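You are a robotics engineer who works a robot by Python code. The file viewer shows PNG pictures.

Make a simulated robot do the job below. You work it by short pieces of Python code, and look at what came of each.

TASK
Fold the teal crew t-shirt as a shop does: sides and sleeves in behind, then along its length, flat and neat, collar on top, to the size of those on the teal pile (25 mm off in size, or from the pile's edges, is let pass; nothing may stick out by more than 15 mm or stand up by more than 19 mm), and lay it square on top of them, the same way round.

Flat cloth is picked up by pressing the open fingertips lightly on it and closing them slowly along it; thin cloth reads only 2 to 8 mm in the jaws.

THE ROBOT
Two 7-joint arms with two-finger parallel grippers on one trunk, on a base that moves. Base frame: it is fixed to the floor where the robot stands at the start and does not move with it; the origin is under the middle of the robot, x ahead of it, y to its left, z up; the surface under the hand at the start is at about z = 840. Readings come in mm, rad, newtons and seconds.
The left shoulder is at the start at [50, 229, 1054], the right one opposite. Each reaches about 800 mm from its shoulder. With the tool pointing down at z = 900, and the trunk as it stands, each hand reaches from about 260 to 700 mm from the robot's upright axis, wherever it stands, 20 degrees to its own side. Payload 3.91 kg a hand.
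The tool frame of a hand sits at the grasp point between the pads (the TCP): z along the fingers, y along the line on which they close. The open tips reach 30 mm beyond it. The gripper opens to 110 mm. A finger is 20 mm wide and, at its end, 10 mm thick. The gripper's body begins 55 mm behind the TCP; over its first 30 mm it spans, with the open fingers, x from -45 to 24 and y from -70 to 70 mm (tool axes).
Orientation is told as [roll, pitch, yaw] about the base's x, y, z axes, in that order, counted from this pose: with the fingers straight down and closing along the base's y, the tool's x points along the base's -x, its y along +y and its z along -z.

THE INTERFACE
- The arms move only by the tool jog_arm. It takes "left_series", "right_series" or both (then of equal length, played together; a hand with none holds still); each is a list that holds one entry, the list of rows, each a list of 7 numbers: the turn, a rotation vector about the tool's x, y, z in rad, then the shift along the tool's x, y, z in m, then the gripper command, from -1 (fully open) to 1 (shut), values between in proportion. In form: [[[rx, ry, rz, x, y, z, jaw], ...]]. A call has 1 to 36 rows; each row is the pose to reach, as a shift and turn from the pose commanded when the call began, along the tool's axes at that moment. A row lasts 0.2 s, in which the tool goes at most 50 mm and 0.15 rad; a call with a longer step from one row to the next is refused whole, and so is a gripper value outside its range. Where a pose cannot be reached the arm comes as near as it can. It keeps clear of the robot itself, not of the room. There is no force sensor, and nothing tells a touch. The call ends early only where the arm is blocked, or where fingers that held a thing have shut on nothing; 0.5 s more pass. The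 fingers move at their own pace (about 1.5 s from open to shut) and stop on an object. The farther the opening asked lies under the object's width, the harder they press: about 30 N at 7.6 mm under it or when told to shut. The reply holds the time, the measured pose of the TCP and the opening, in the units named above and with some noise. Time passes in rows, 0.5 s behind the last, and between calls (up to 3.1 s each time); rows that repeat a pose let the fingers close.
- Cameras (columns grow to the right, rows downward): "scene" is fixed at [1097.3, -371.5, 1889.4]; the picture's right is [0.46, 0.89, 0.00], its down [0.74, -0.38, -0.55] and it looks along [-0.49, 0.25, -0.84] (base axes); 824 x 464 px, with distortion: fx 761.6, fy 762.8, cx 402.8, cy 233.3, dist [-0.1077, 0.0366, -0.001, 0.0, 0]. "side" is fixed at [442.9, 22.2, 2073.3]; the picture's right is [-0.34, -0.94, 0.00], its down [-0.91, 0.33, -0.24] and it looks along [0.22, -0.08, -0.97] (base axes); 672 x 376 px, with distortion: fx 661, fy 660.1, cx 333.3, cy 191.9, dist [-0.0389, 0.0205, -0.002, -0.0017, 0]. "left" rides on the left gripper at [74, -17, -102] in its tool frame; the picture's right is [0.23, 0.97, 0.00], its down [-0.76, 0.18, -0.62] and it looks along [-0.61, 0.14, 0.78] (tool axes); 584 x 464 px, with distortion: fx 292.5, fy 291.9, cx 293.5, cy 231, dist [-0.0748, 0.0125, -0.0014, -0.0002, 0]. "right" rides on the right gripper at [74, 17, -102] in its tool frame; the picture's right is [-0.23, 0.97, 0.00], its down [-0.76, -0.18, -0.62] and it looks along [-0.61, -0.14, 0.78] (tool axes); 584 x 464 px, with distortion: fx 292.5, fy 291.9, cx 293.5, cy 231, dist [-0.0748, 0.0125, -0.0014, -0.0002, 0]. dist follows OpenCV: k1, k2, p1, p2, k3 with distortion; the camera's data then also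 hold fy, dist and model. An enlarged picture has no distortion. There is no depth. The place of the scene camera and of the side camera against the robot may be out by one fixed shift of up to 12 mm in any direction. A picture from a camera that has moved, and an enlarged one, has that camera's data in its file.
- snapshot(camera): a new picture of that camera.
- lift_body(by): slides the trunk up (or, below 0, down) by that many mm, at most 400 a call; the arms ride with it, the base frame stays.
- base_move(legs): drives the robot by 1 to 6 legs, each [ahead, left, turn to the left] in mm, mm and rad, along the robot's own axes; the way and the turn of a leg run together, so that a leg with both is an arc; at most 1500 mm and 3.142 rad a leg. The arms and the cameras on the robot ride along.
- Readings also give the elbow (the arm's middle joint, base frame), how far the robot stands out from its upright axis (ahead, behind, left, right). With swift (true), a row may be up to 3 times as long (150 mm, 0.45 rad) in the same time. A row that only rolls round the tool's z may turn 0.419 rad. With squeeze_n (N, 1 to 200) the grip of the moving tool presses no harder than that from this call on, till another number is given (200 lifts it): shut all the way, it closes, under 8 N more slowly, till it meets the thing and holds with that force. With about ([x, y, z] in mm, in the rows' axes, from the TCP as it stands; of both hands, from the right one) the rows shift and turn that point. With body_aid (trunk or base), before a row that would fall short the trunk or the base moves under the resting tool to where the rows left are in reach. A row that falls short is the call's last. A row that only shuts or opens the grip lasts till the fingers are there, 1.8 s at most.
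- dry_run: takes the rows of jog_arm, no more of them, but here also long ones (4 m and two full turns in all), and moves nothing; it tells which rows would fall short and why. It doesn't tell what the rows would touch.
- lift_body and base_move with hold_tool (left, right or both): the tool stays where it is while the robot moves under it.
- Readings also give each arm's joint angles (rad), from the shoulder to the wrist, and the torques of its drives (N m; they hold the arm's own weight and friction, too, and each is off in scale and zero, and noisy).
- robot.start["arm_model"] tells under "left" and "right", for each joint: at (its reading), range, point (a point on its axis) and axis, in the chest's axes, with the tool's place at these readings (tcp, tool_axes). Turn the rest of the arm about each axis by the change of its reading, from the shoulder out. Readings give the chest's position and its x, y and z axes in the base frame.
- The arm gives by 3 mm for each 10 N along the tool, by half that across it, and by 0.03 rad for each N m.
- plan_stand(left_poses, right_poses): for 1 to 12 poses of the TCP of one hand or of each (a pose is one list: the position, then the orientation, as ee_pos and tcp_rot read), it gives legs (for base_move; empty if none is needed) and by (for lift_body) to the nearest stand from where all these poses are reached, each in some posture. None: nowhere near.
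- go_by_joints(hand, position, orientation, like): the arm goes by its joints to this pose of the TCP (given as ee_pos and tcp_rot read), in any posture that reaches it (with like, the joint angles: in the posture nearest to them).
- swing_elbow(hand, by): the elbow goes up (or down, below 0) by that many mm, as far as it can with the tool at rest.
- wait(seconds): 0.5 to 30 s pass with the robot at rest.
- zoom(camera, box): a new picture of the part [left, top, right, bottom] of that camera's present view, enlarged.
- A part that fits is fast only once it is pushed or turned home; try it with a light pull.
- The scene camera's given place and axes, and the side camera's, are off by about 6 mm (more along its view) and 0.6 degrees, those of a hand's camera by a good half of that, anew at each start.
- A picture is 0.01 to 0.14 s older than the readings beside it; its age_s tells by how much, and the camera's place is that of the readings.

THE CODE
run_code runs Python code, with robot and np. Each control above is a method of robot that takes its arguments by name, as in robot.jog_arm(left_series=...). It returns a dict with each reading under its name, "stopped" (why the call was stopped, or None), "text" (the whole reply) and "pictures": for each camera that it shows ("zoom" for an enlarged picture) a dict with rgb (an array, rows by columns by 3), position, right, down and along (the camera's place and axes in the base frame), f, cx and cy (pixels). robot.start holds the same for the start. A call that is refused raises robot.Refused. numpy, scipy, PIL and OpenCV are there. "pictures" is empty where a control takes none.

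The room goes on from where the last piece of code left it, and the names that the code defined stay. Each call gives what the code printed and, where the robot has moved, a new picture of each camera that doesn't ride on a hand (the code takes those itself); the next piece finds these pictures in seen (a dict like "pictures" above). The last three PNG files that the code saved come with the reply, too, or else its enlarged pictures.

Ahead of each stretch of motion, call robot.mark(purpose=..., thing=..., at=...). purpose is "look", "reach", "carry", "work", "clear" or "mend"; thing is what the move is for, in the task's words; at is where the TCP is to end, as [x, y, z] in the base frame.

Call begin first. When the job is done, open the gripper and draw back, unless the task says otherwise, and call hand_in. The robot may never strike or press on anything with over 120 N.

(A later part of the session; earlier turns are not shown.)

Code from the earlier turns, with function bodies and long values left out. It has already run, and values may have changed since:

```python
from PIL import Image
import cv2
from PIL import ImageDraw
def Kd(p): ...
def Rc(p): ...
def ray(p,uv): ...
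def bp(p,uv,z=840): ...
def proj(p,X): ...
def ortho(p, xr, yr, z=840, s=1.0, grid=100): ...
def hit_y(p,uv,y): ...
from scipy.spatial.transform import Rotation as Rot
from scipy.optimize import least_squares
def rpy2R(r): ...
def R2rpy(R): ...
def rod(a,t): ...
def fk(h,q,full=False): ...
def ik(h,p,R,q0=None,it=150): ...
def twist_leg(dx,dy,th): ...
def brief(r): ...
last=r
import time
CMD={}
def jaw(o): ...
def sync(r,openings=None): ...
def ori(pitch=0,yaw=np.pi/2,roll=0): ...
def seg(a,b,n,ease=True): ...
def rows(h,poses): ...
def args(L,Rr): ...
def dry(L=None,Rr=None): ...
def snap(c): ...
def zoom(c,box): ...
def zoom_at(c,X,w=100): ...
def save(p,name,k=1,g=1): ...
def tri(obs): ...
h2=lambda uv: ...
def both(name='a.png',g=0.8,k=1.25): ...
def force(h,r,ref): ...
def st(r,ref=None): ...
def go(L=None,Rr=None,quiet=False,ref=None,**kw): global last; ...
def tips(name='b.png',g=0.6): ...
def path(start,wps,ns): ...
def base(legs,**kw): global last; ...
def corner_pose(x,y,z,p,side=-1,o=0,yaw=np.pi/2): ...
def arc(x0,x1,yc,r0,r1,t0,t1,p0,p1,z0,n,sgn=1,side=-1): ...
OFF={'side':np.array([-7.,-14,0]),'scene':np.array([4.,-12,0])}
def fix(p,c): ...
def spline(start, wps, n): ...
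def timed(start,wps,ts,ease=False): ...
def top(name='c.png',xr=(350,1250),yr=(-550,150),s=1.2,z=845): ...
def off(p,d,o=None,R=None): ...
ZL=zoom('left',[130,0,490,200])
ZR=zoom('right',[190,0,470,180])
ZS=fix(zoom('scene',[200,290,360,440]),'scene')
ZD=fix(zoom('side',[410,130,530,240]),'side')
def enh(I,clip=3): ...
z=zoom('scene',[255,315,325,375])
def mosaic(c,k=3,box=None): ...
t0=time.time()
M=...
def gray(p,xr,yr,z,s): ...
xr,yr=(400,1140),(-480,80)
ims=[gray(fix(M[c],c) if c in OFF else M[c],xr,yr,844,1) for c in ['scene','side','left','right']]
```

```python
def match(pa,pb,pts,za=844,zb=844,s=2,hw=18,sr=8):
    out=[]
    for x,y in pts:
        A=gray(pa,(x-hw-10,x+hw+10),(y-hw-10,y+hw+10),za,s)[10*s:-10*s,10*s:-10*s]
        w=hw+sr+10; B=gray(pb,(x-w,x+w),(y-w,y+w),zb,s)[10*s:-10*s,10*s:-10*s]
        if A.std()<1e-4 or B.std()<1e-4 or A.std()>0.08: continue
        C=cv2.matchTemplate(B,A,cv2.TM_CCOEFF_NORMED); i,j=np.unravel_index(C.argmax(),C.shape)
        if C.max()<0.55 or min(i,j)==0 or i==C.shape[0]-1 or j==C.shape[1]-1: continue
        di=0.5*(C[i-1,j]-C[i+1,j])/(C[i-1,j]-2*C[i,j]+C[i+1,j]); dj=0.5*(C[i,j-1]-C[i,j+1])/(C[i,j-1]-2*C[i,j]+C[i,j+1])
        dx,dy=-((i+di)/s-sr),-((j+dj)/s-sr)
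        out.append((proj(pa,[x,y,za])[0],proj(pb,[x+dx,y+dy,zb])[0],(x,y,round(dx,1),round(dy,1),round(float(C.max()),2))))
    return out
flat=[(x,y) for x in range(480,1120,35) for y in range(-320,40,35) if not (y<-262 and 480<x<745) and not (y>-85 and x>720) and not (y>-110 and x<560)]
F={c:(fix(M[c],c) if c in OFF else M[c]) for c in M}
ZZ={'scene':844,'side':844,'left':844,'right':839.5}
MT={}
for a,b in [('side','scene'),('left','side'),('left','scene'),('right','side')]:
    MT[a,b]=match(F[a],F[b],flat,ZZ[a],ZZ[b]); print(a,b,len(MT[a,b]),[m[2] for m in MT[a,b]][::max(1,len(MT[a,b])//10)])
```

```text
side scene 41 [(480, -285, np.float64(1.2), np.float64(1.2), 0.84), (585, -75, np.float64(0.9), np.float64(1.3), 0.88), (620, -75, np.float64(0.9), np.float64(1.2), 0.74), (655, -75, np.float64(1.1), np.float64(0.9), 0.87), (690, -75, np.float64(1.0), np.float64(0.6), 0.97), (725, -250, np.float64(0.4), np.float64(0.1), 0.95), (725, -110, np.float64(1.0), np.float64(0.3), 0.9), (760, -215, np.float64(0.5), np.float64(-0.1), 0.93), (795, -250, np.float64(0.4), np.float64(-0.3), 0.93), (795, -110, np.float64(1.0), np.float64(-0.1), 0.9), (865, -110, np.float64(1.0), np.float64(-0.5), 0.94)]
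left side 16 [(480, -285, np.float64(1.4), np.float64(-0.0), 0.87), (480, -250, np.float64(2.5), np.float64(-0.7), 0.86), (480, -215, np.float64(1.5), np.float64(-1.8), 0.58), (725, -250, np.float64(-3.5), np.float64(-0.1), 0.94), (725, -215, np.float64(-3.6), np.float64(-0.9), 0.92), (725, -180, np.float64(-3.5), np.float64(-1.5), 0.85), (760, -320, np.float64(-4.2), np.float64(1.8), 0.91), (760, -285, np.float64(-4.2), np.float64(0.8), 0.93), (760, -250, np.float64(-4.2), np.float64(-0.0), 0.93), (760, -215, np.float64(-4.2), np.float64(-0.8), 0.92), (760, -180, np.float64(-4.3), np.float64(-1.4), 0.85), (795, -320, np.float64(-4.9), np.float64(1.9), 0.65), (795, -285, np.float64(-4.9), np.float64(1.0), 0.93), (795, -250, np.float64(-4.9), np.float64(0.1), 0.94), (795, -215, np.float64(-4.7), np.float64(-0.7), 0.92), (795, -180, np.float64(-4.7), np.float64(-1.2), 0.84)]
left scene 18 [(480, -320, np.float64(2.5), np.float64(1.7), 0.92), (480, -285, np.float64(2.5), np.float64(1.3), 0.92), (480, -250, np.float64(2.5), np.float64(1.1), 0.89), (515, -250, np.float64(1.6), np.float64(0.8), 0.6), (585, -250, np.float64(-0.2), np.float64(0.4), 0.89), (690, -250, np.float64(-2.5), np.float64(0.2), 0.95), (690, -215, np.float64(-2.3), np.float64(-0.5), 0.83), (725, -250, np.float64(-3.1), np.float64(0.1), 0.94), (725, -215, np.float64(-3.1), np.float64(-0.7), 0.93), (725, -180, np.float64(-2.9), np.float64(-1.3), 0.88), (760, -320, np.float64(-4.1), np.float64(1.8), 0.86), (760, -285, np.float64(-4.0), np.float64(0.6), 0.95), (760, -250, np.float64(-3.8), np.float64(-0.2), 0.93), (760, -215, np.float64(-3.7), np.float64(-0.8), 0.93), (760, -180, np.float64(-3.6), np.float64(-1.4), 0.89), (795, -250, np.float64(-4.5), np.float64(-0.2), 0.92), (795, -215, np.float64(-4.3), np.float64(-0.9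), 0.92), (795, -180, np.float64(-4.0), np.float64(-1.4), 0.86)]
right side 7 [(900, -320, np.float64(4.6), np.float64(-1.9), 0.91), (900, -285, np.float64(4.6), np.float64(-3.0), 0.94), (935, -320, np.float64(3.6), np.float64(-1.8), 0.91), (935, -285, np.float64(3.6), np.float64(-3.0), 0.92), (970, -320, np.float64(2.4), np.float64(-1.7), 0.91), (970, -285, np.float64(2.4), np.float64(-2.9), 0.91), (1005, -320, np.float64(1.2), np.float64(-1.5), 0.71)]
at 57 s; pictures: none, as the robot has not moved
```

```python
CAL={c:np.zeros(6) for c in M}
DZ={'left':0.,'right':4.5}
def cal(p,c,x=None):
    x=CAL[c] if x is None else x
    R=Rc(p); U,_,Vt=np.linalg.svd(R); R=U@Vt
    q=dict(p); q['position']=np.array(p['position'],float)+x[:3]@R+(OFF[c] if c in OFF else np.array([0,0,DZ[c]]))
    q['right'],q['down'],q['along']=Rot.from_rotvec(x[3:]).as_matrix()@R
    return q
cs=list(M)
def res(v):
    C={c:cal(M[c],c,v[6*i:6*i+6]) for i,c in enumerate(cs)}; r=[]
    for (a,b),ms in MT.items():
        r.append(((bp(C[a],[m[0] for m in ms],844)-bp(C[b],[m[1] for m in ms],844))[:,:2]/0.3).ravel())
    for i,c in enumerate(cs):
        r.append(v[6*i:6*i+3]/(8 if c in OFF else 3)); r.append(v[6*i+3:6*i+6]/(0.01 if c in OFF else 0.006))
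    return np.concatenate(r)
s=least_squares(res,np.zeros(24),loss='soft_l1',x_scale=np.tile([1,1,1,.002,.002,.002],4))
for i,c in enumerate(cs): CAL[c]=s.x[6*i:6*i+6]; print(c,CAL[c].round(4),(cal(M[c],c)['position']-M[c]['position']).round(1))
print(np.abs(res(s.x)[:-24]).mean()*.3)
def sweep(ps,xr,yr,zs=np.arange(838,900,1.),s=1.5,sig=3.5):
    sc=[]
    for z in zs:
        G=[gray(p,xr,yr,z,s) for p in ps]; G=[np.clip(g,-.03,.03) for g in G]
        B=lambda a:cv2.GaussianBlur(a,(0,0),sig*s); V=[B(g*g)+2e-6 for g in G]
        C=[B(G[i]*G[j])/np.sqrt(V[i]*V[j]) for i in range(len(G)) for j in range(i)]
        sc.append(np.sum(np.clip(C,0,1)**3,0)**(1/3))
    sc=np.array(sc); return zs[sc.argmax(0)],sc.max(0)
def hshow(Hh,Q,xr,yr,name,s=1.5,lo=840,hi=890,k=2,thr=0.62,step=20):
    c=cv2.applyColorMap(((Hh-lo)/(hi-lo)*255).clip(0,255).astype(np.uint8),cv2.COLORMAP_TURBO)[...,::-1].copy(); c[Q<thr]=60
    I=Image.fromarray(c).resize((int(c.shape[1]*k),int(c.shape[0]*k)),Image.NEAREST); D=ImageDraw.Draw(I)
    for x in np.arange(np.ceil((xr[0]+1)/step)*step,xr[1],step):
        D.text((0,(xr[1]-x)*s*k-5),str(int(x)),fill=(255,255,255))
        for y in np.arange(np.ceil((yr[0]+1)/step)*step,yr[1],step):
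            i,j=int((xr[1]-x)*s),int((yr[1]-y)*s)
            if Q[i,j]>thr and j>5: D.text((j*k-5,i*k-5),str(int(round(Hh[i,j]-840))),fill=(0,0,0) if lo+10<Hh[i,j]<hi-8 else (255,255,255))
    for y in np.arange(np.ceil((yr[0]+1)/step)*step,yr[1],step): D.text(((yr[1]-y)*s*k-10,0),str(int(y)),fill=(255,255,255))
    I.save(name)
C={c:cal(M[c],c) for c in M}
xr,yr=(430,820),(-470,-250)
Hh,Q=sweep([C['scene'],C['side'],C['left']],xr,yr); hshow(Hh,Q,xr,yr,'a.png')
xr,yr=(860,1060),(-470,-280)
Hh,Q=sweep([C['side'],C['right']],xr,yr); hshow(Hh,Q,xr,yr,'b.png')
```

```text
scene [ 7.2382e+00 -2.5929e+00 -8.8930e-01  2.0000e-03  4.9000e-03  4.0000e-04] [ 5.8 -4.8  2.2]
side [-5.2588e+00  8.1730e-01 -1.6119e+00 -1.2000e-03 -2.2000e-03 -2.2000e-03] [-6.3 -8.7  1.4]
left [ 1.0060e-01 -4.6680e-01  4.7229e+00  4.4000e-03  2.6000e-03  1.6000e-03] [-0.7 -0.2 -4.7]
right [ 1.3000e-03 -1.4209e+00  6.9642e+00 -1.1000e-03  1.2000e-03  4.0000e-04] [ 0.8 -1.  -2.5]
0.13317018244794787
at 57 s; pictures: a.png, b.png
```

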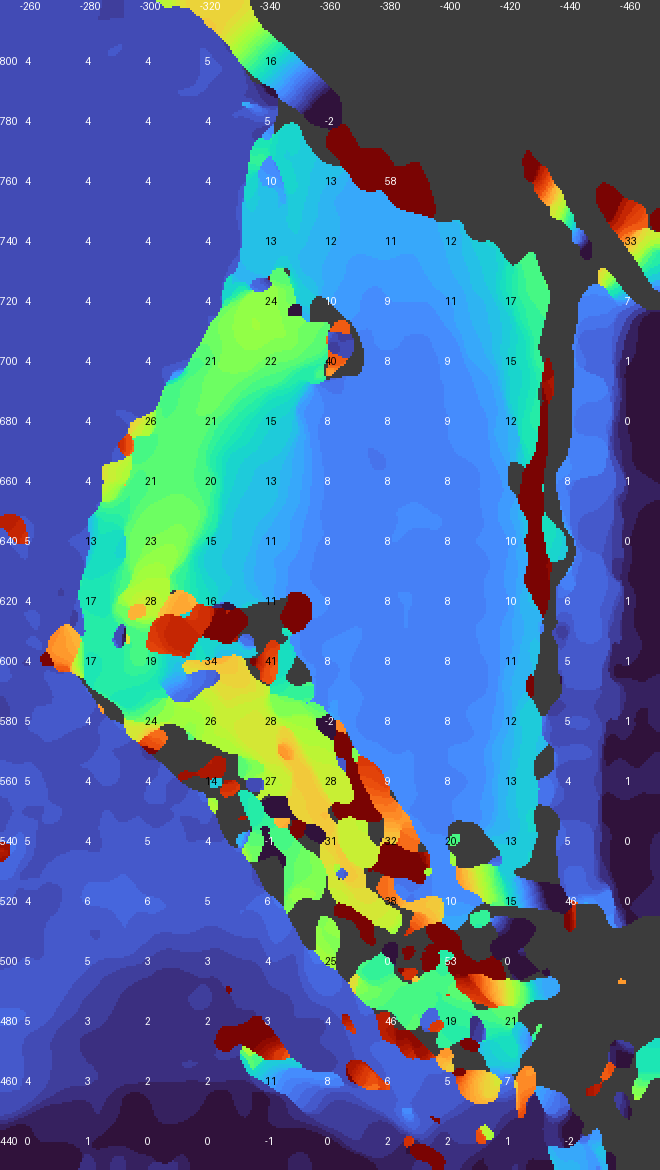

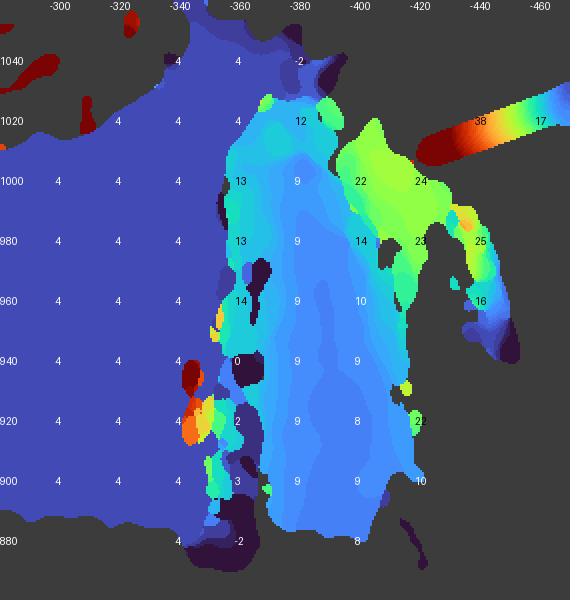

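```python
print('tip',tri([(cal(ZL,'left'),h2((560,130))),(cal(zoom('scene',[200,290,360,440]),'scene'),(396,176)),(cal(zoom('side',[410,130,530,240]),'side'),(359,216))]))
def tip_pose(X,R,o,d=30): return [np.array(X,float)-d*R[:,2],R,o]
def oriY(h,tilt):  # closing along base y; tilt>0: fingers point toward -y
    return Rot.from_euler('x',-tilt).as_matrix()@ori(0,np.pi if h=='left' else 0)
print(oriY('left',0.5)[:,2],oriY('right',0.5)[:,2])
for p in [-0.3,-0.5,-0.7,-0.9]:
    print(p,end=' '); dry(seg(CMD['left'],tip_pose([611,-322,875],ori(p),30),12),None)
for p in [0.9,1.1,1.3]:
    print(p,end=' '); dry(seg(CMD['left'],tip_pose([605,-215,870],ori(p),30),12),None)
for t in [0,-0.3,-0.5,0.85]:
    print(t,end=' '); dry(None,seg(CMD['right'],tip_pose([1085,-400 if t<.5 else -340,860],oriY('right',t),30),16))
```

```text
tip (array([ 611.9, -335.8,  895.7]), [0.4, 0.5, 0.6])
[ 0.         -0.47942554 -0.87758256] [ 0.         -0.47942554 -0.87758256]
-0.3 every row is in reach
-0.5 every row is in reach
-0.7 left hand would fall short: row 11, 12 (row 11: joint 4, 5 at its end (1 is at the shoulder); short by 10.0 mm and 0.087 rad; the last pose is in reach with the trunk moved by 50.0 mm; with body_aid the robot looks for a place from which the rows are in reach)
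-0.9 left hand would fall short: row 10, 11, 12 (row 10: joint 4, 5 at its end (1 is at the shoulder); short by 14.0 mm and 0.14 rad; another posture of the arm reaches the last pose; with body_aid the robot looks for a place from which the rows are in reach)
0.9 every row is in reach
1.1 left hand would fall short: row 10, 11, 12 (row 10: joint 6, 7 at its end (1 is at the shoulder); short by 6.0 mm and 0.035 rad; no clear posture reaches the last pose from here; it does with the base 100.0 mm ahead and 0.0 to the left; it does with the tool turned by [0.367, 0.175, -0.332] rad about the base axes; with body_aid the robot looks for a place from which the rows are in reach)
1.3 left hand would fall short: row 8, 9, 10, 11, 12 (row 8: joint 6, 7 at its end (1 is at the shoulder); short by 8.0 mm and 0.07 rad; no clear posture reaches the last pose from here; it does with the base 100.0 mm ahead and 0.0 to the left and the trunk moved by -150.0; with body_aid the robot looks for a place from which the rows are in reach)
0 every row is in reach
-0.3 right hand would fall short: row 13, 14, 15, 16 (row 13: joint 4 at its end (1 is at the shoulder); short by 6.0 mm and 0.07 rad; the last pose is in reach with the trunk moved by 50.0 mm; with body_aid the robot looks for a place from which the rows are in reach)
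-0.5 right hand would fall short: row 12, 13, 14, 15, 16 (row 12: joint 4 at its end (1 is at the shoulder); short by 12.0 mm and 0.157 rad; the last pose is in reach with the trunk moved by 50.0 mm; with body_aid the robot looks for a place from which the rows are in reach)
0.85 every row is in reach
at 57 s; pictures: scene, side, 126_zoom.png, 127_zoom.png
```

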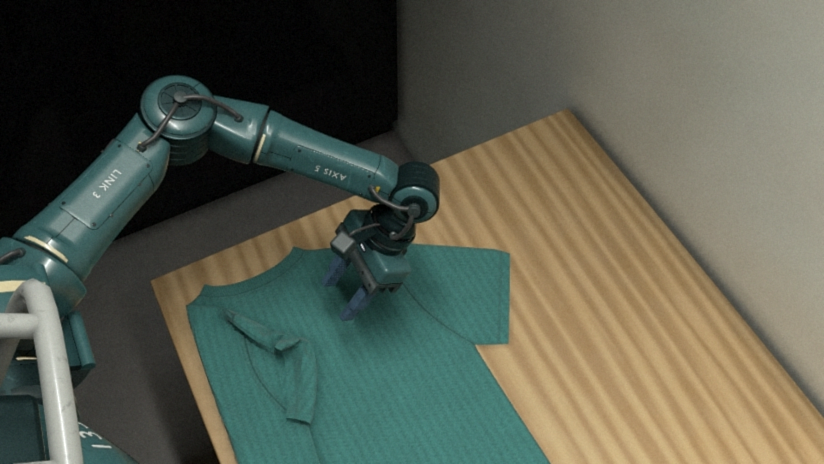

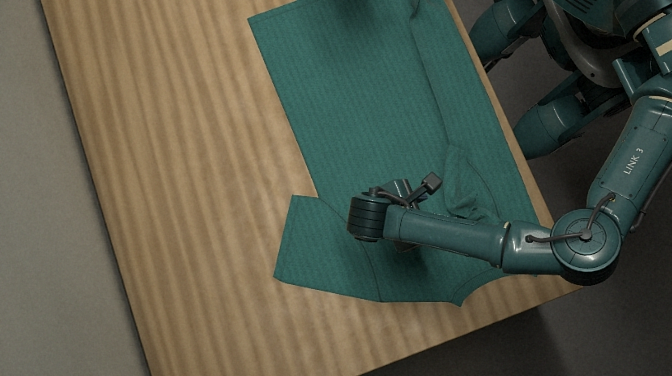

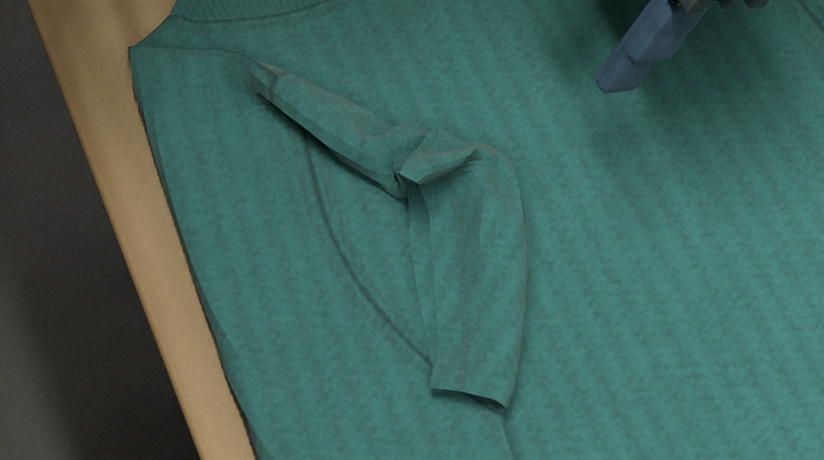

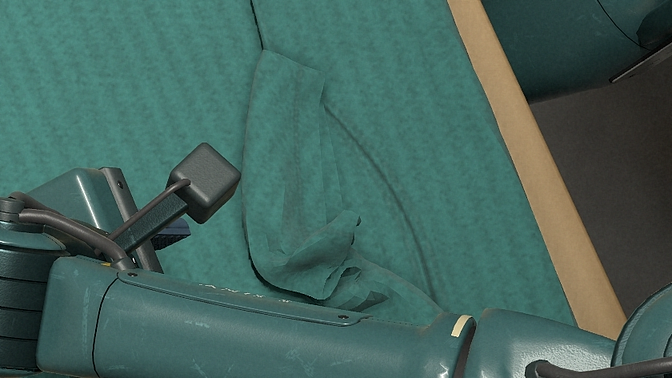

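```python
robot.mark(purpose='mend',thing='teal crew t-shirt: curled sleeve tip and hem corner',at=[611,-340,908])
MR0=cal(mosaic('right',3,[190,0,470,200]),'right')
Lg=tip_pose([611,-324,882],ori(-0.55),32)
Lh=[Lg[0]-35*Lg[1][:,2],Lg[1],32]
Lp=timed(CMD['left'],[[np.array([607,-300,968.]),ori(0),40],Lh],[6,13],True)
Rh=tip_pose([1080,-400,898],oriY('right',0),45)
Rp=seg(CMD['right'],Rh,16); Lp+= [Lp[-1]]*0
Lp=timed(CMD['left'],[[np.array([607,-300,968.]),ori(0),40],Lh],[8,16],True)
d=dry(Lp,Rp)
if 'every row' in d['text']: go(Lp,Rp)
snap('left');snap('right');both('a.png')
MR1=cal(mosaic('right',2,[100,0,500,340]),'right')
save(MR1,'b.png',1.5,0.7)
xr,yr=(980,1150),(-470,-320)
Hh,Q=sweep([MR0,MR1],xr,yr,s=2,sig=2.5); hshow(Hh,Q,xr,yr,'c.png',s=2,k=3,step=10,thr=0.55)
```

```text
left hand would fall short: row 12, 13, 14, 15, 16 (row 12: joint 4 at its end (1 is at the shoulder); short by 8.0 mm and 0.07 rad; the last pose is in reach with the trunk moved by -350.0 mm; with body_aid the robot looks for a place from which the rows are in reach)
at 57 s; pictures: scene, side, a.png, b.png, c.png
```

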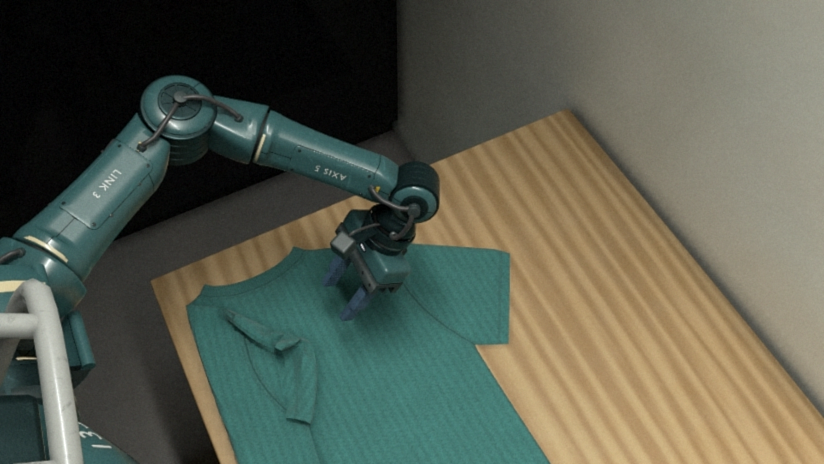

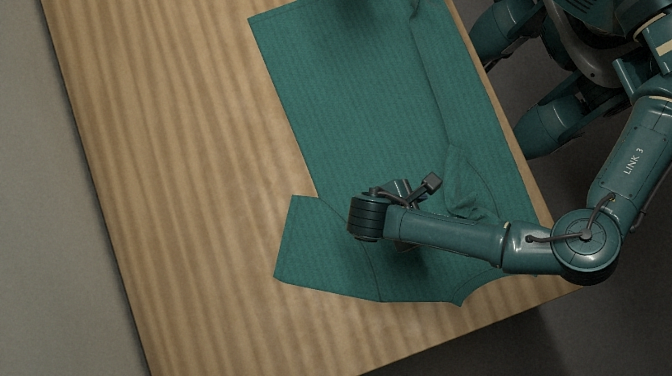

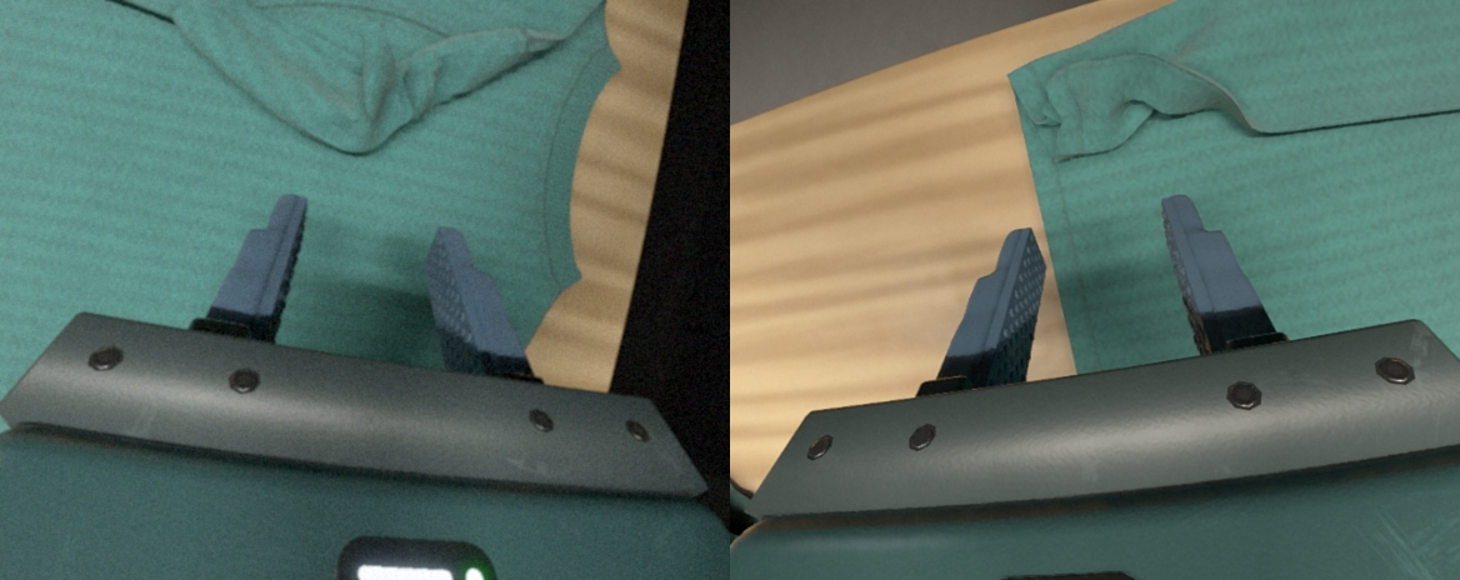

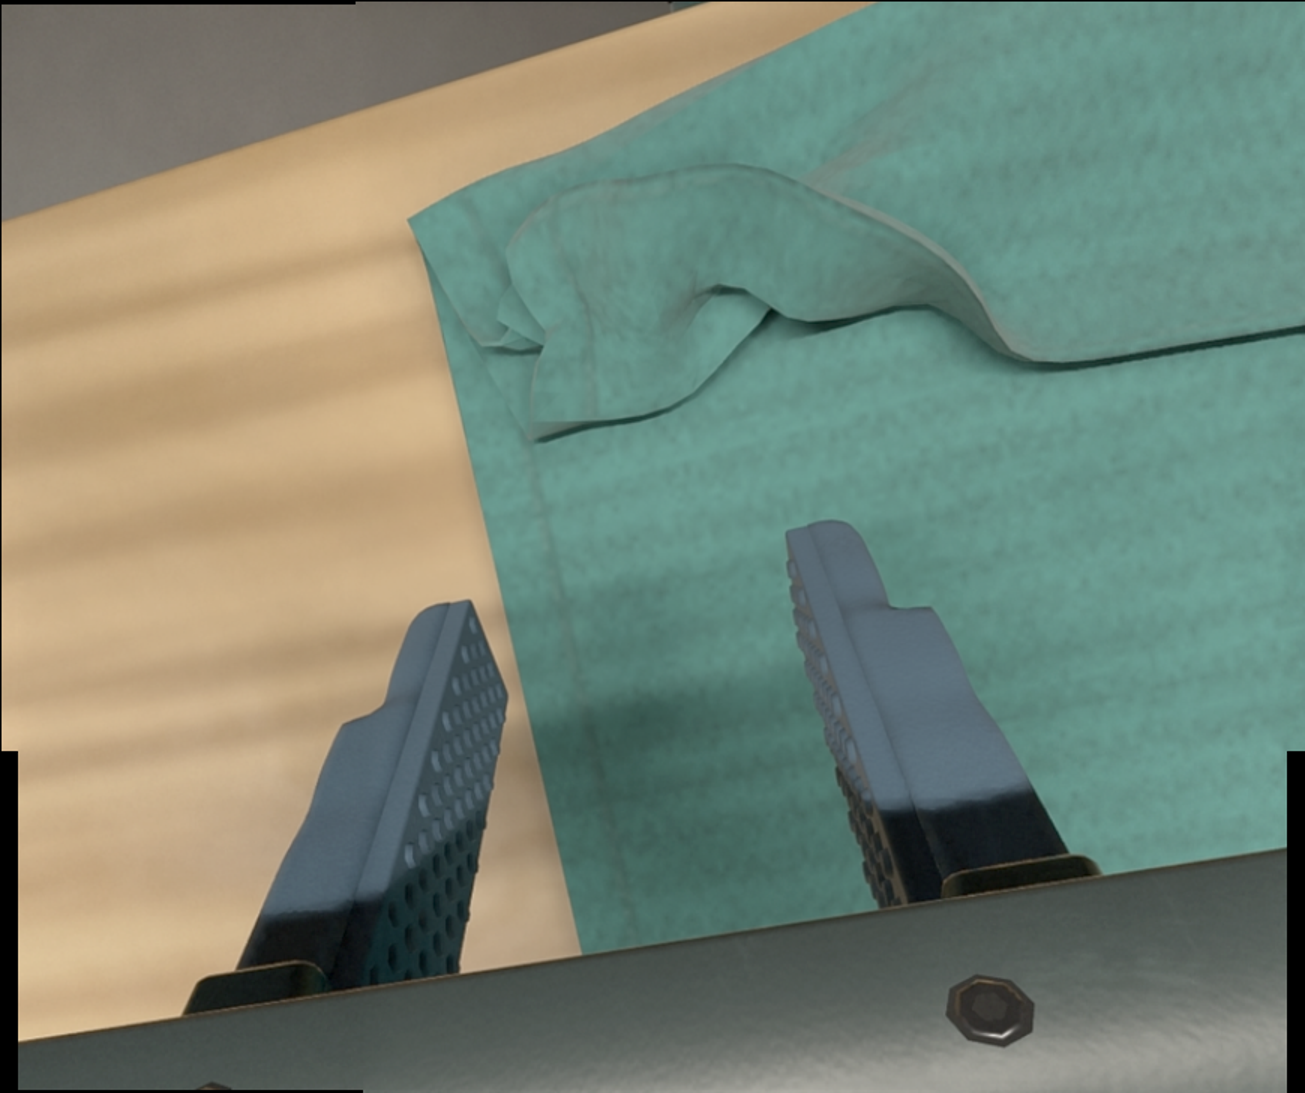

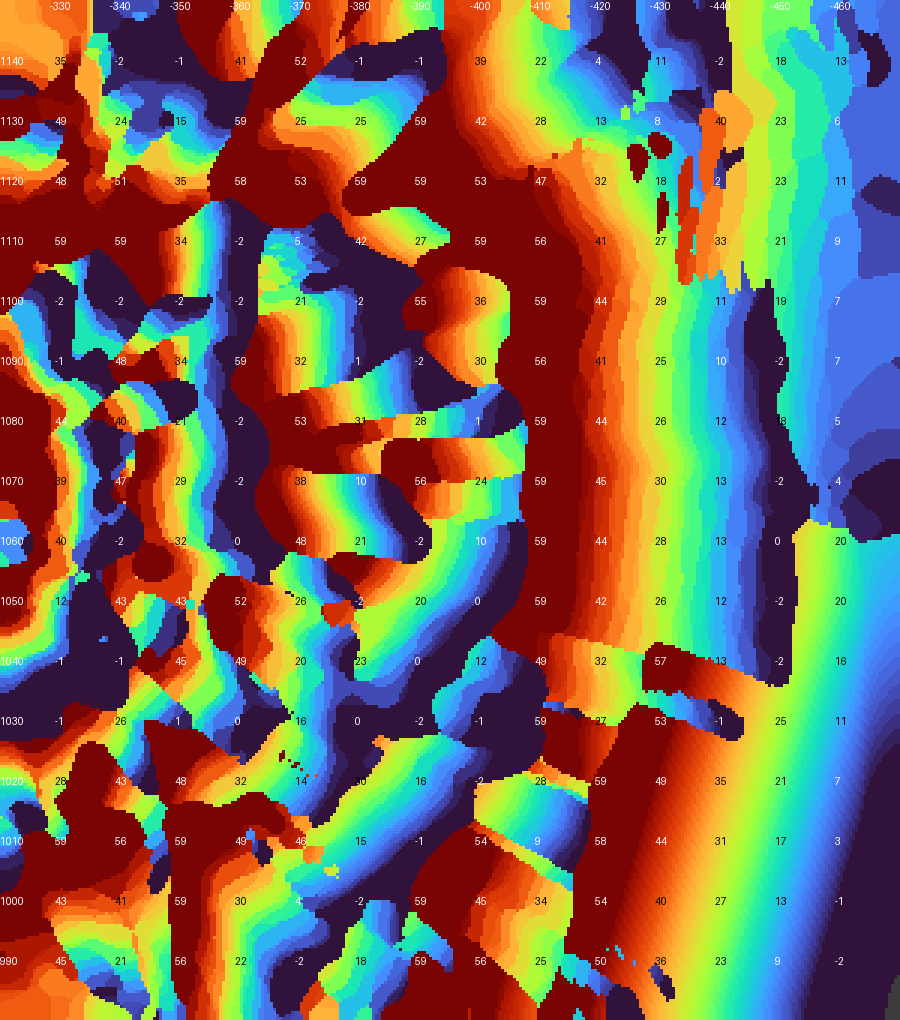

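```python
Lh=tip_pose([611,-330,912],ori(-0.33),32)
Lp=timed(CMD['left'],[[np.array([607,-290,965.]),ori(0.1),40],Lh],[8,16],True)
d=dry(Lp,Rp)
if 'every row' in d['text']:
    go(Lp,Rp)
    snap('left');snap('right');both('a.png')
    MR1=cal(mosaic('right',2,[100,0,500,340]),'right')
    save(MR1,'b.png',1.3,0.7)
    xr,yr=(980,1150),(-470,-320)
    Hh,Q=sweep([MR0,MR1],xr,yr,s=2,sig=2.5); hshow(Hh,Q,xr,yr,'c.png',s=2,k=3,step=10,thr=0.55)
```

```text
left hand would fall short: row 15, 16 (row 15: joint 4 at its end (1 is at the shoulder); short by 3.0 mm and 0.017 rad; the last pose is in reach with the trunk moved by 50.0 mm; with body_aid the robot looks for a place from which the rows are in reach)
at 57 s; pictures: scene, side
```

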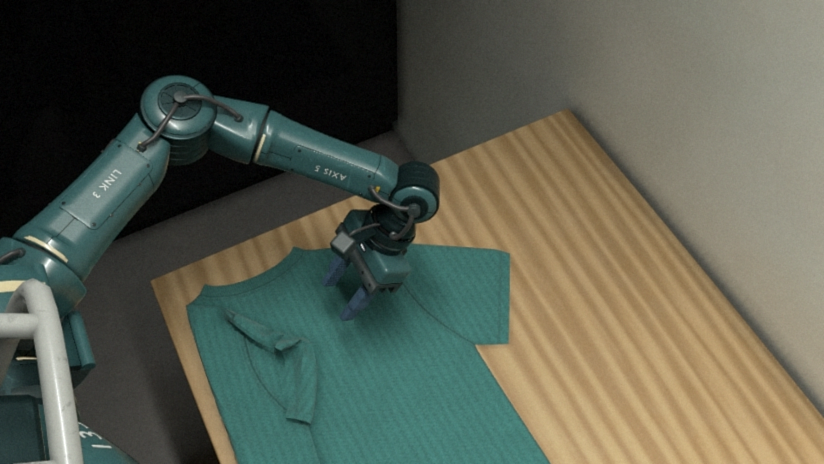

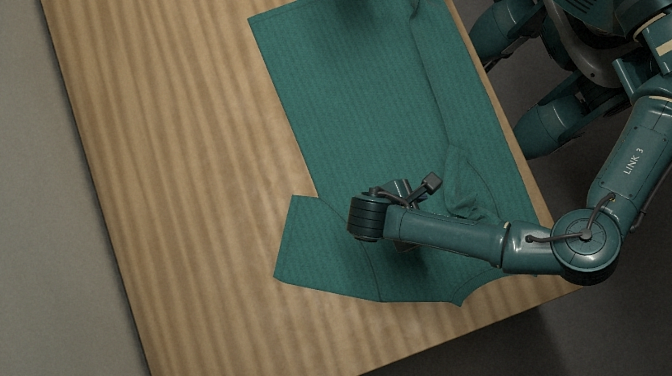

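```python
Lh=tip_pose([611,-327,910],ori(-0.24),32)
Lp=timed(CMD['left'],[[np.array([607,-285,962.]),ori(0.15),40],Lh],[8,16],True)
d=dry(Lp,Rp)
if 'every row' in d['text']:
    go(Lp,Rp)
    snap('left');snap('right');both('a.png')
    MR1=cal(mosaic('right',2,[100,0,500,340]),'right')
    save(MR1,'b.png',1.3,0.7)
    xr,yr=(980,1150),(-470,-320)
    Hh,Q=sweep([MR0,MR1],xr,yr,s=2,sig=2.5); hshow(Hh,Q,xr,yr,'c.png',s=2,k=3,step=10,thr=0.55)
```

```text
every row is in reach
left cmd [ 611.  -334.1  939.1] is [610.6, -334.3, 939.7] [0.002, -0.239, 1.566] open 32.6 F 
right cmd [1080. -400.  928.] is [1080.4, -397.2, 927.7] [-0.007, 0.007, 0.024] open 45.4 F
at 61 s; pictures: scene, side, a.png, b.png, c.png
```

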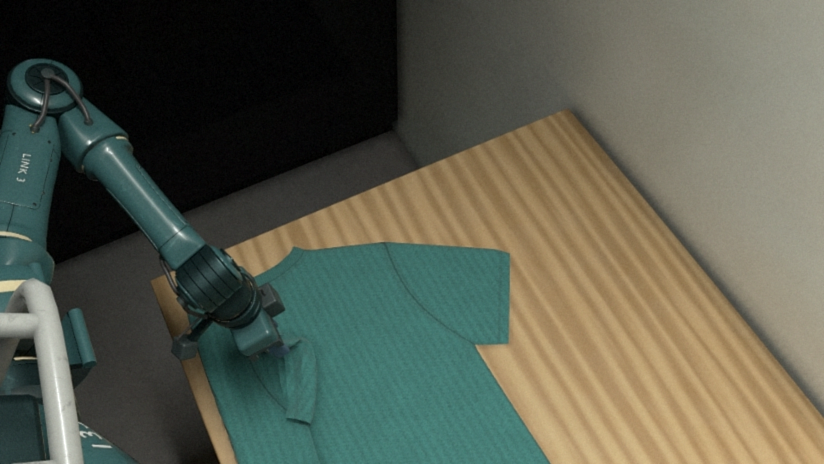

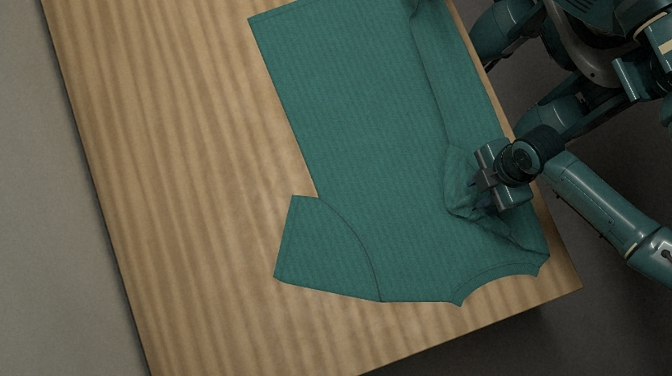

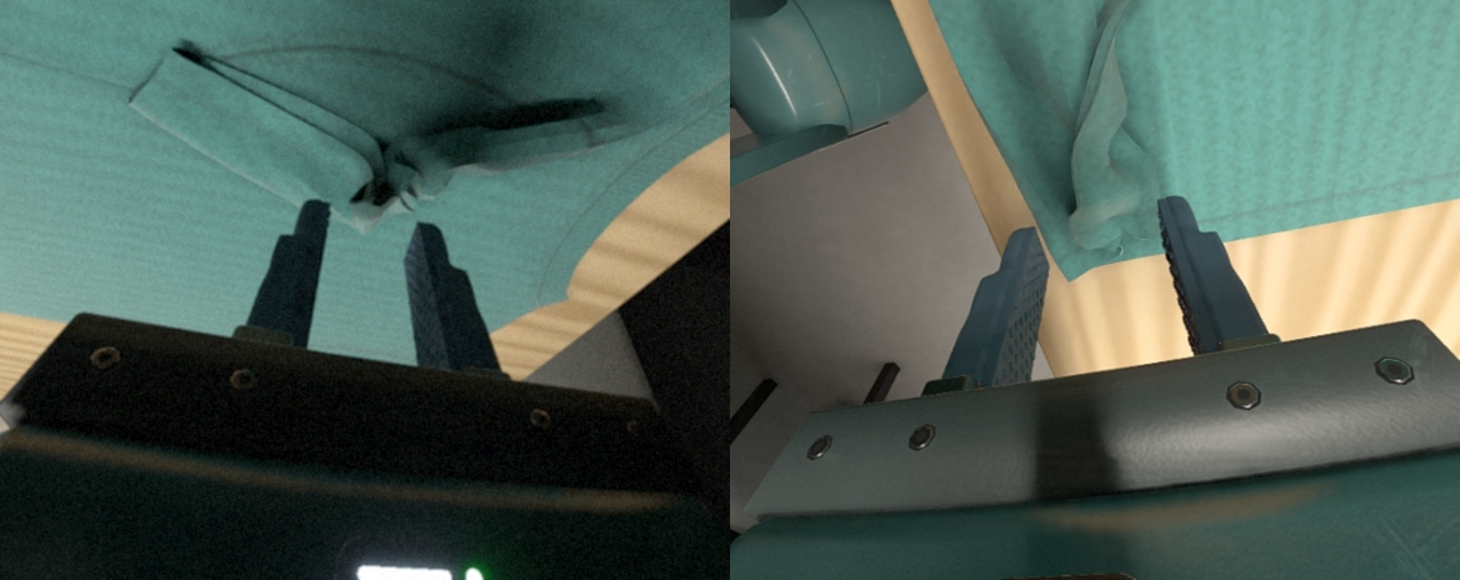

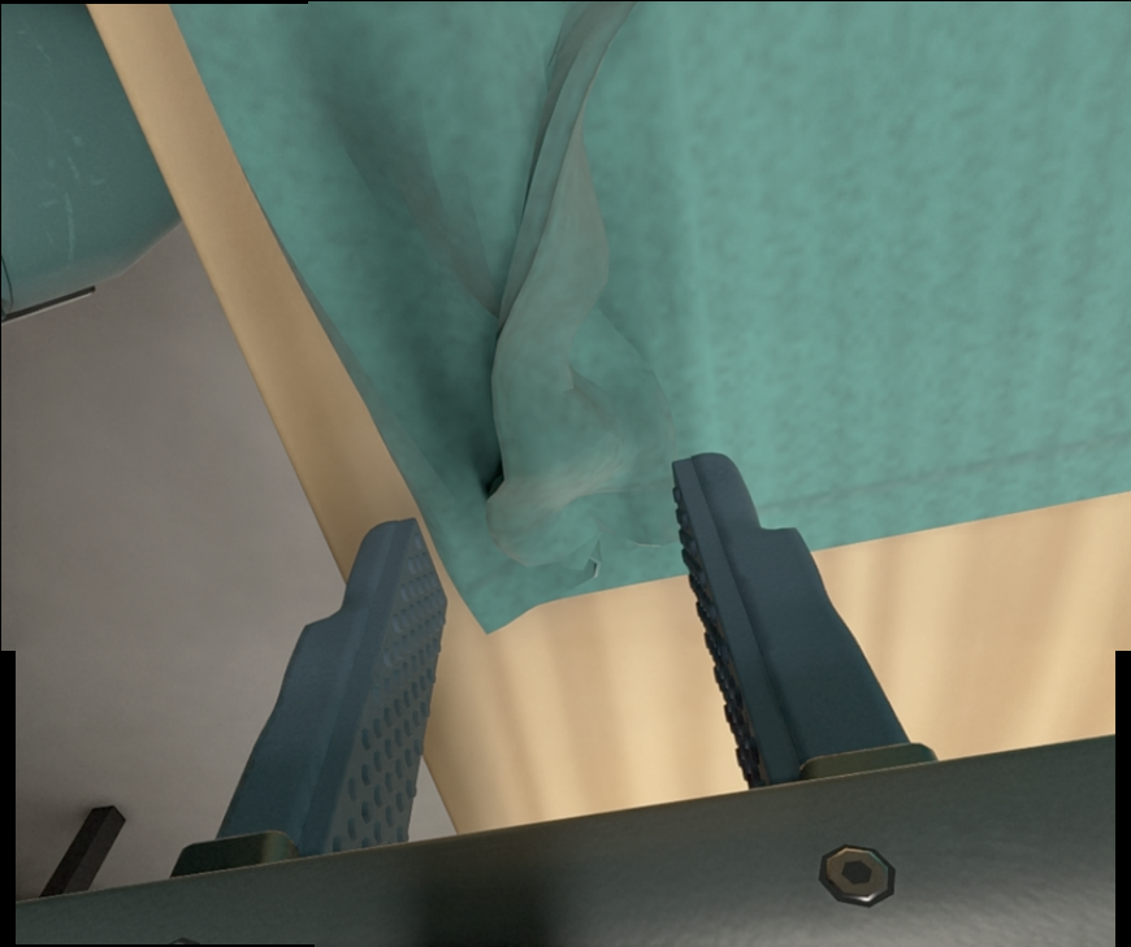

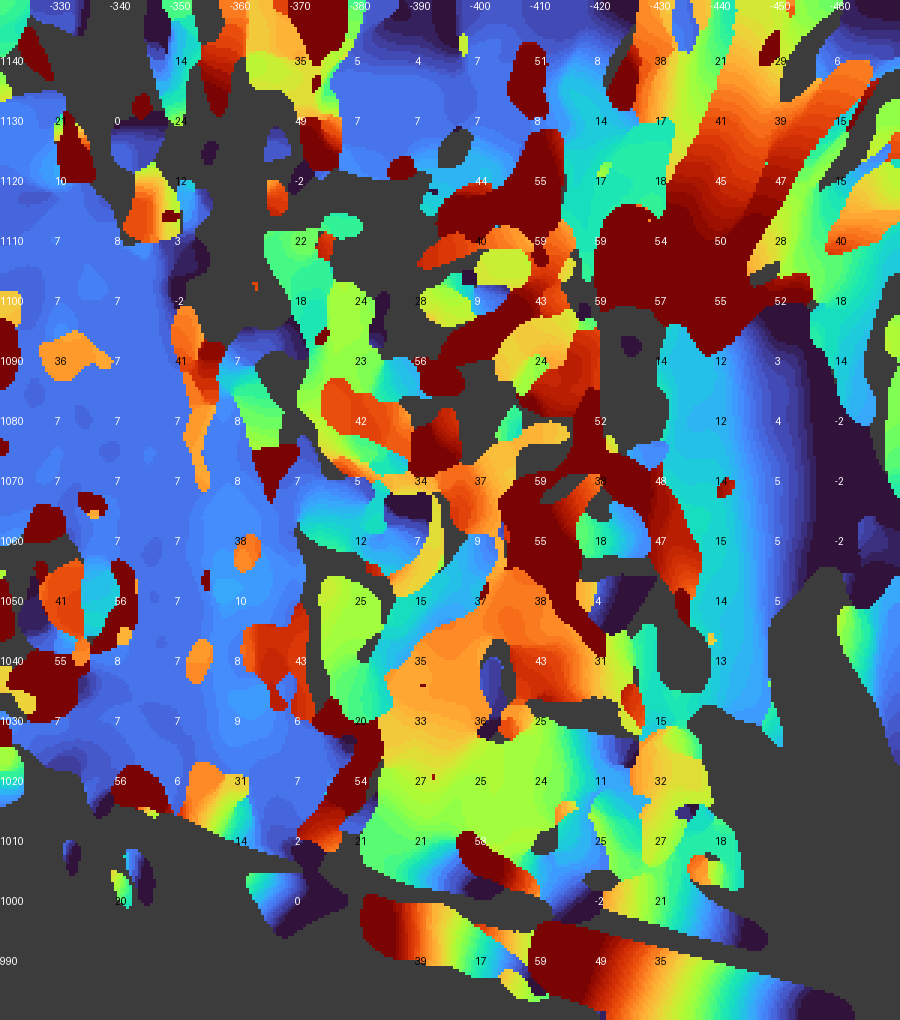

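```python
Lg=tip_pose([611,-326,881],ori(-0.42),32); Rg=tip_pose([1088,-400,857.5],oriY('right',0),42)
Lp=seg(CMD['left'],Lg,5); Rp=seg(CMD['right'],Rg,5)
d=dry(Lp,Rp)
if 'every row' in d['text']:
    go(Lp,Rp)
    snap('left');snap('right');both('a.png'); tips('b.png')
```

```text
every row is in reach
left cmd [ 611.  -338.2  908.4] is [610.7, -337.5, 907.8] [0.0, -0.42, 1.569] open 32.6 F 
right cmd [1088.  -400.   887.5] is [1087.9, -397.6, 887.3] [-0.009, 0.009, 0.021] open 42.6 F
at 63 s; pictures: scene, side, a.png, b.png
```

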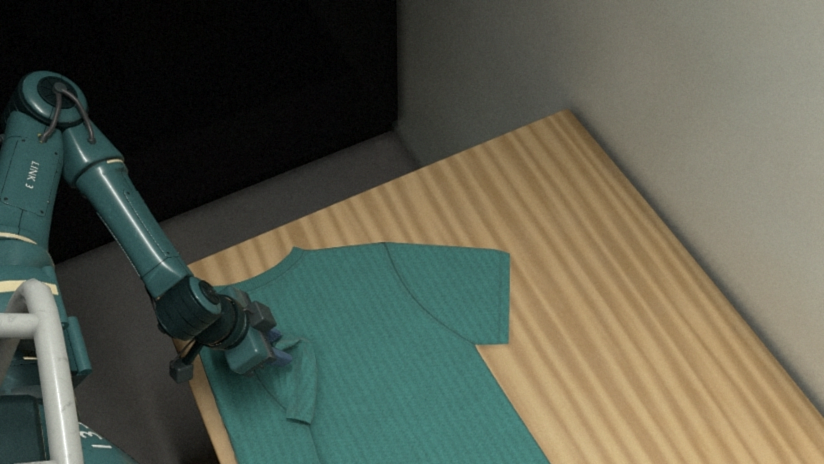

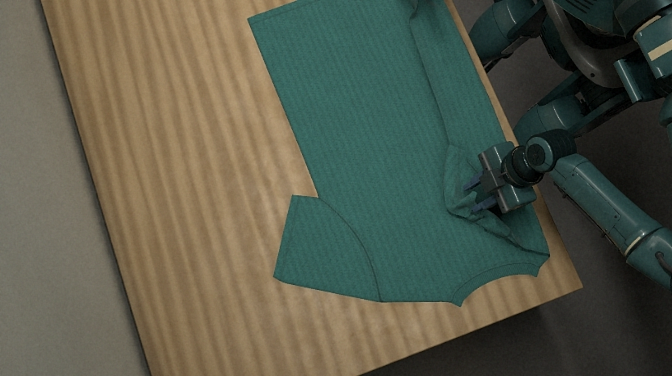

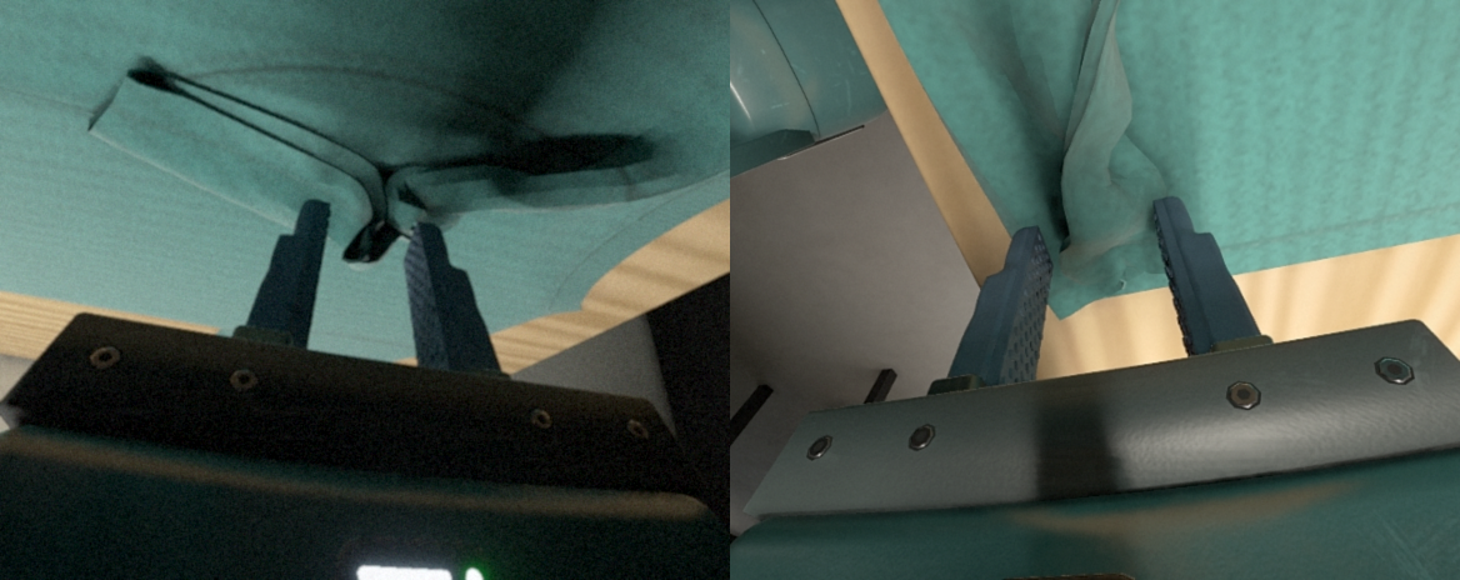

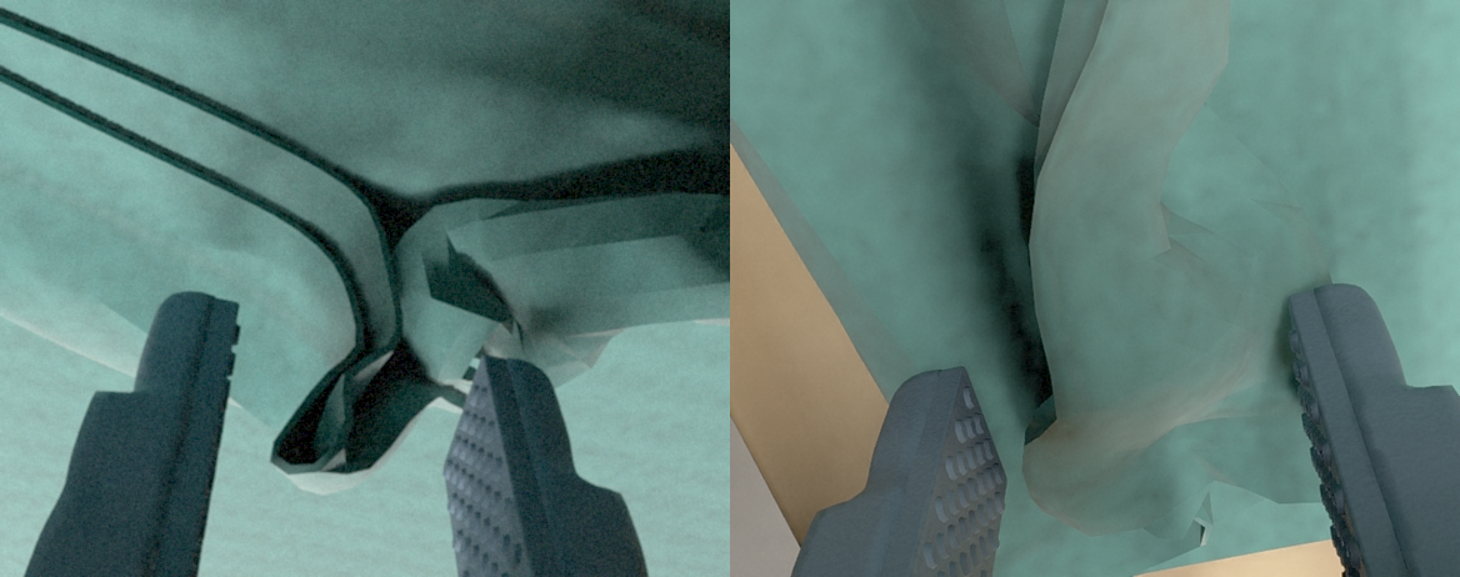

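```python
l0,r0=CMD['left'],CMD['right']
go(seg(l0,off(l0,[0,0,3],0),6,False),seg(r0,off(r0,[0,-1,2],0),6,False))
tips('b.png')
if min(last['left_opening'],last['right_opening'])>1:
    Lp=timed(CMD['left'],[tip_pose([610,-335,930],ori(0.0),0),tip_pose([608,-400,1010],ori(0.55),0),tip_pose([606,-490,1050],ori(0.8),0)],[4,9,14],True)
    Rp=timed(CMD['right'],[tip_pose([1092,-405,872],oriY('right',0.15),0),tip_pose([1098,-425,902],oriY('right',0.3),0),tip_pose([1102,-462,914],oriY('right',0.35),0)],[4,9,14],True)
    d=dry(Lp,Rp)
```

```text
left cmd [ 611.  -338.2  911.4] is [611.1, -336.4, 908.8] [0.0, -0.42, 1.571] open 3.5 F 
right cmd [1088.  -401.   889.5] is [1087.6, -398.1, 889.2] [-0.009, 0.007, 0.019] open 3.7 F 
every row is in reach
at 70 s; pictures: scene, side, b.png
```

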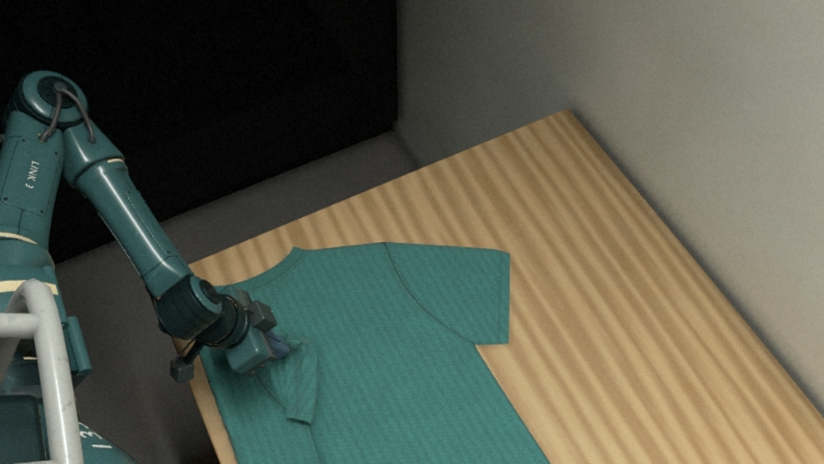

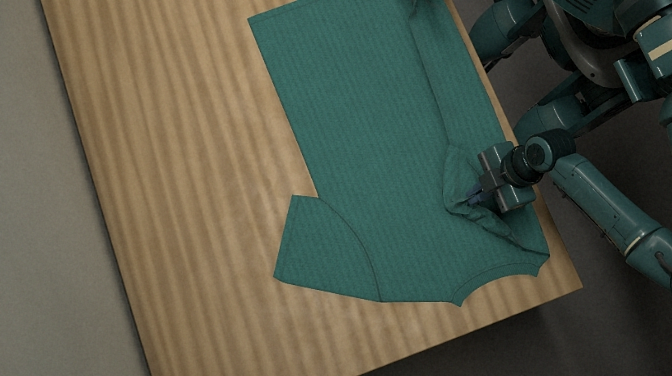

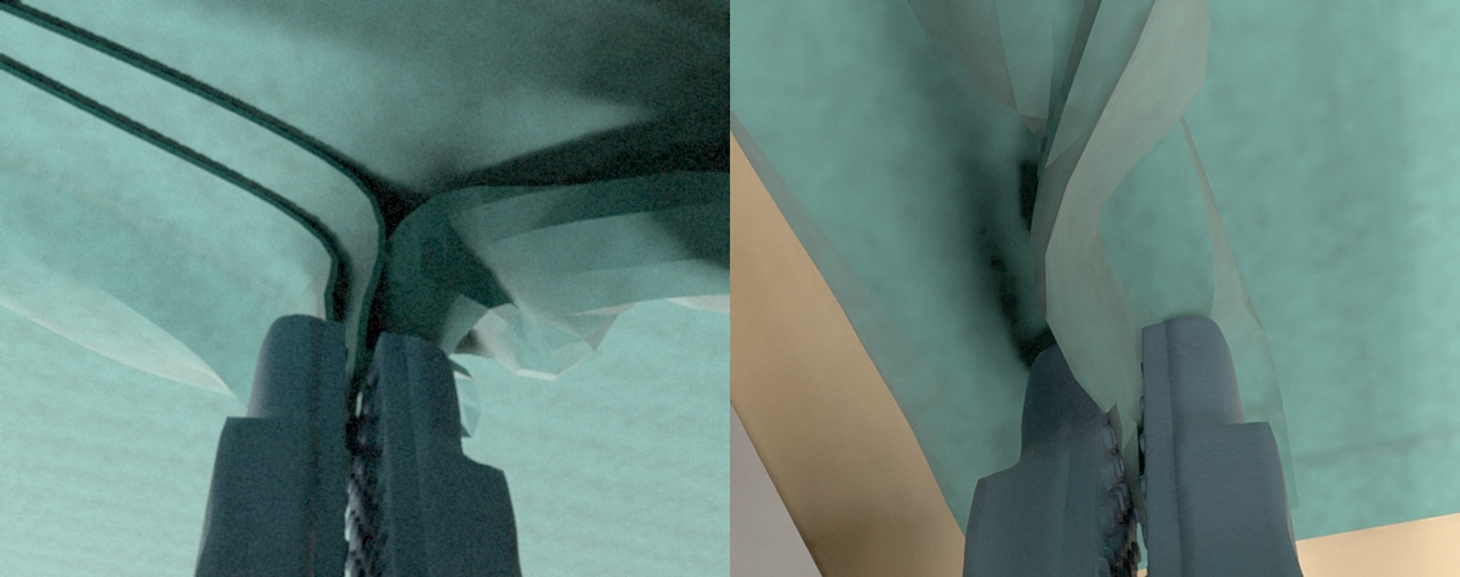

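```python
go(Lp,Rp)
snap('left');snap('right');both('a.png')
save(zoom('scene',[100,220,400,464]),'b.png',1.6,0.6)
def top(name='c.png',xr=(350,1250),yr=(-550,150),s=1.2,z=848,p=None): ortho(cal(snap('side'),'side') if p is None else p,xr,yr,z=z,s=s,grid=50).save(name)
top()
```

```text
left cmd [ 606.  -468.5 1070.9] is [605.5, -466.5, 1069.7] [0.0, 0.805, 1.568] open 3.5 F 
right cmd [1102.  -451.7  942.2] is [1103.1, -448.7, 942.8] [-0.362, 0.004, 0.02] open 3.7 F
at 74 s; pictures: scene, side, a.png, b.png, c.png
```

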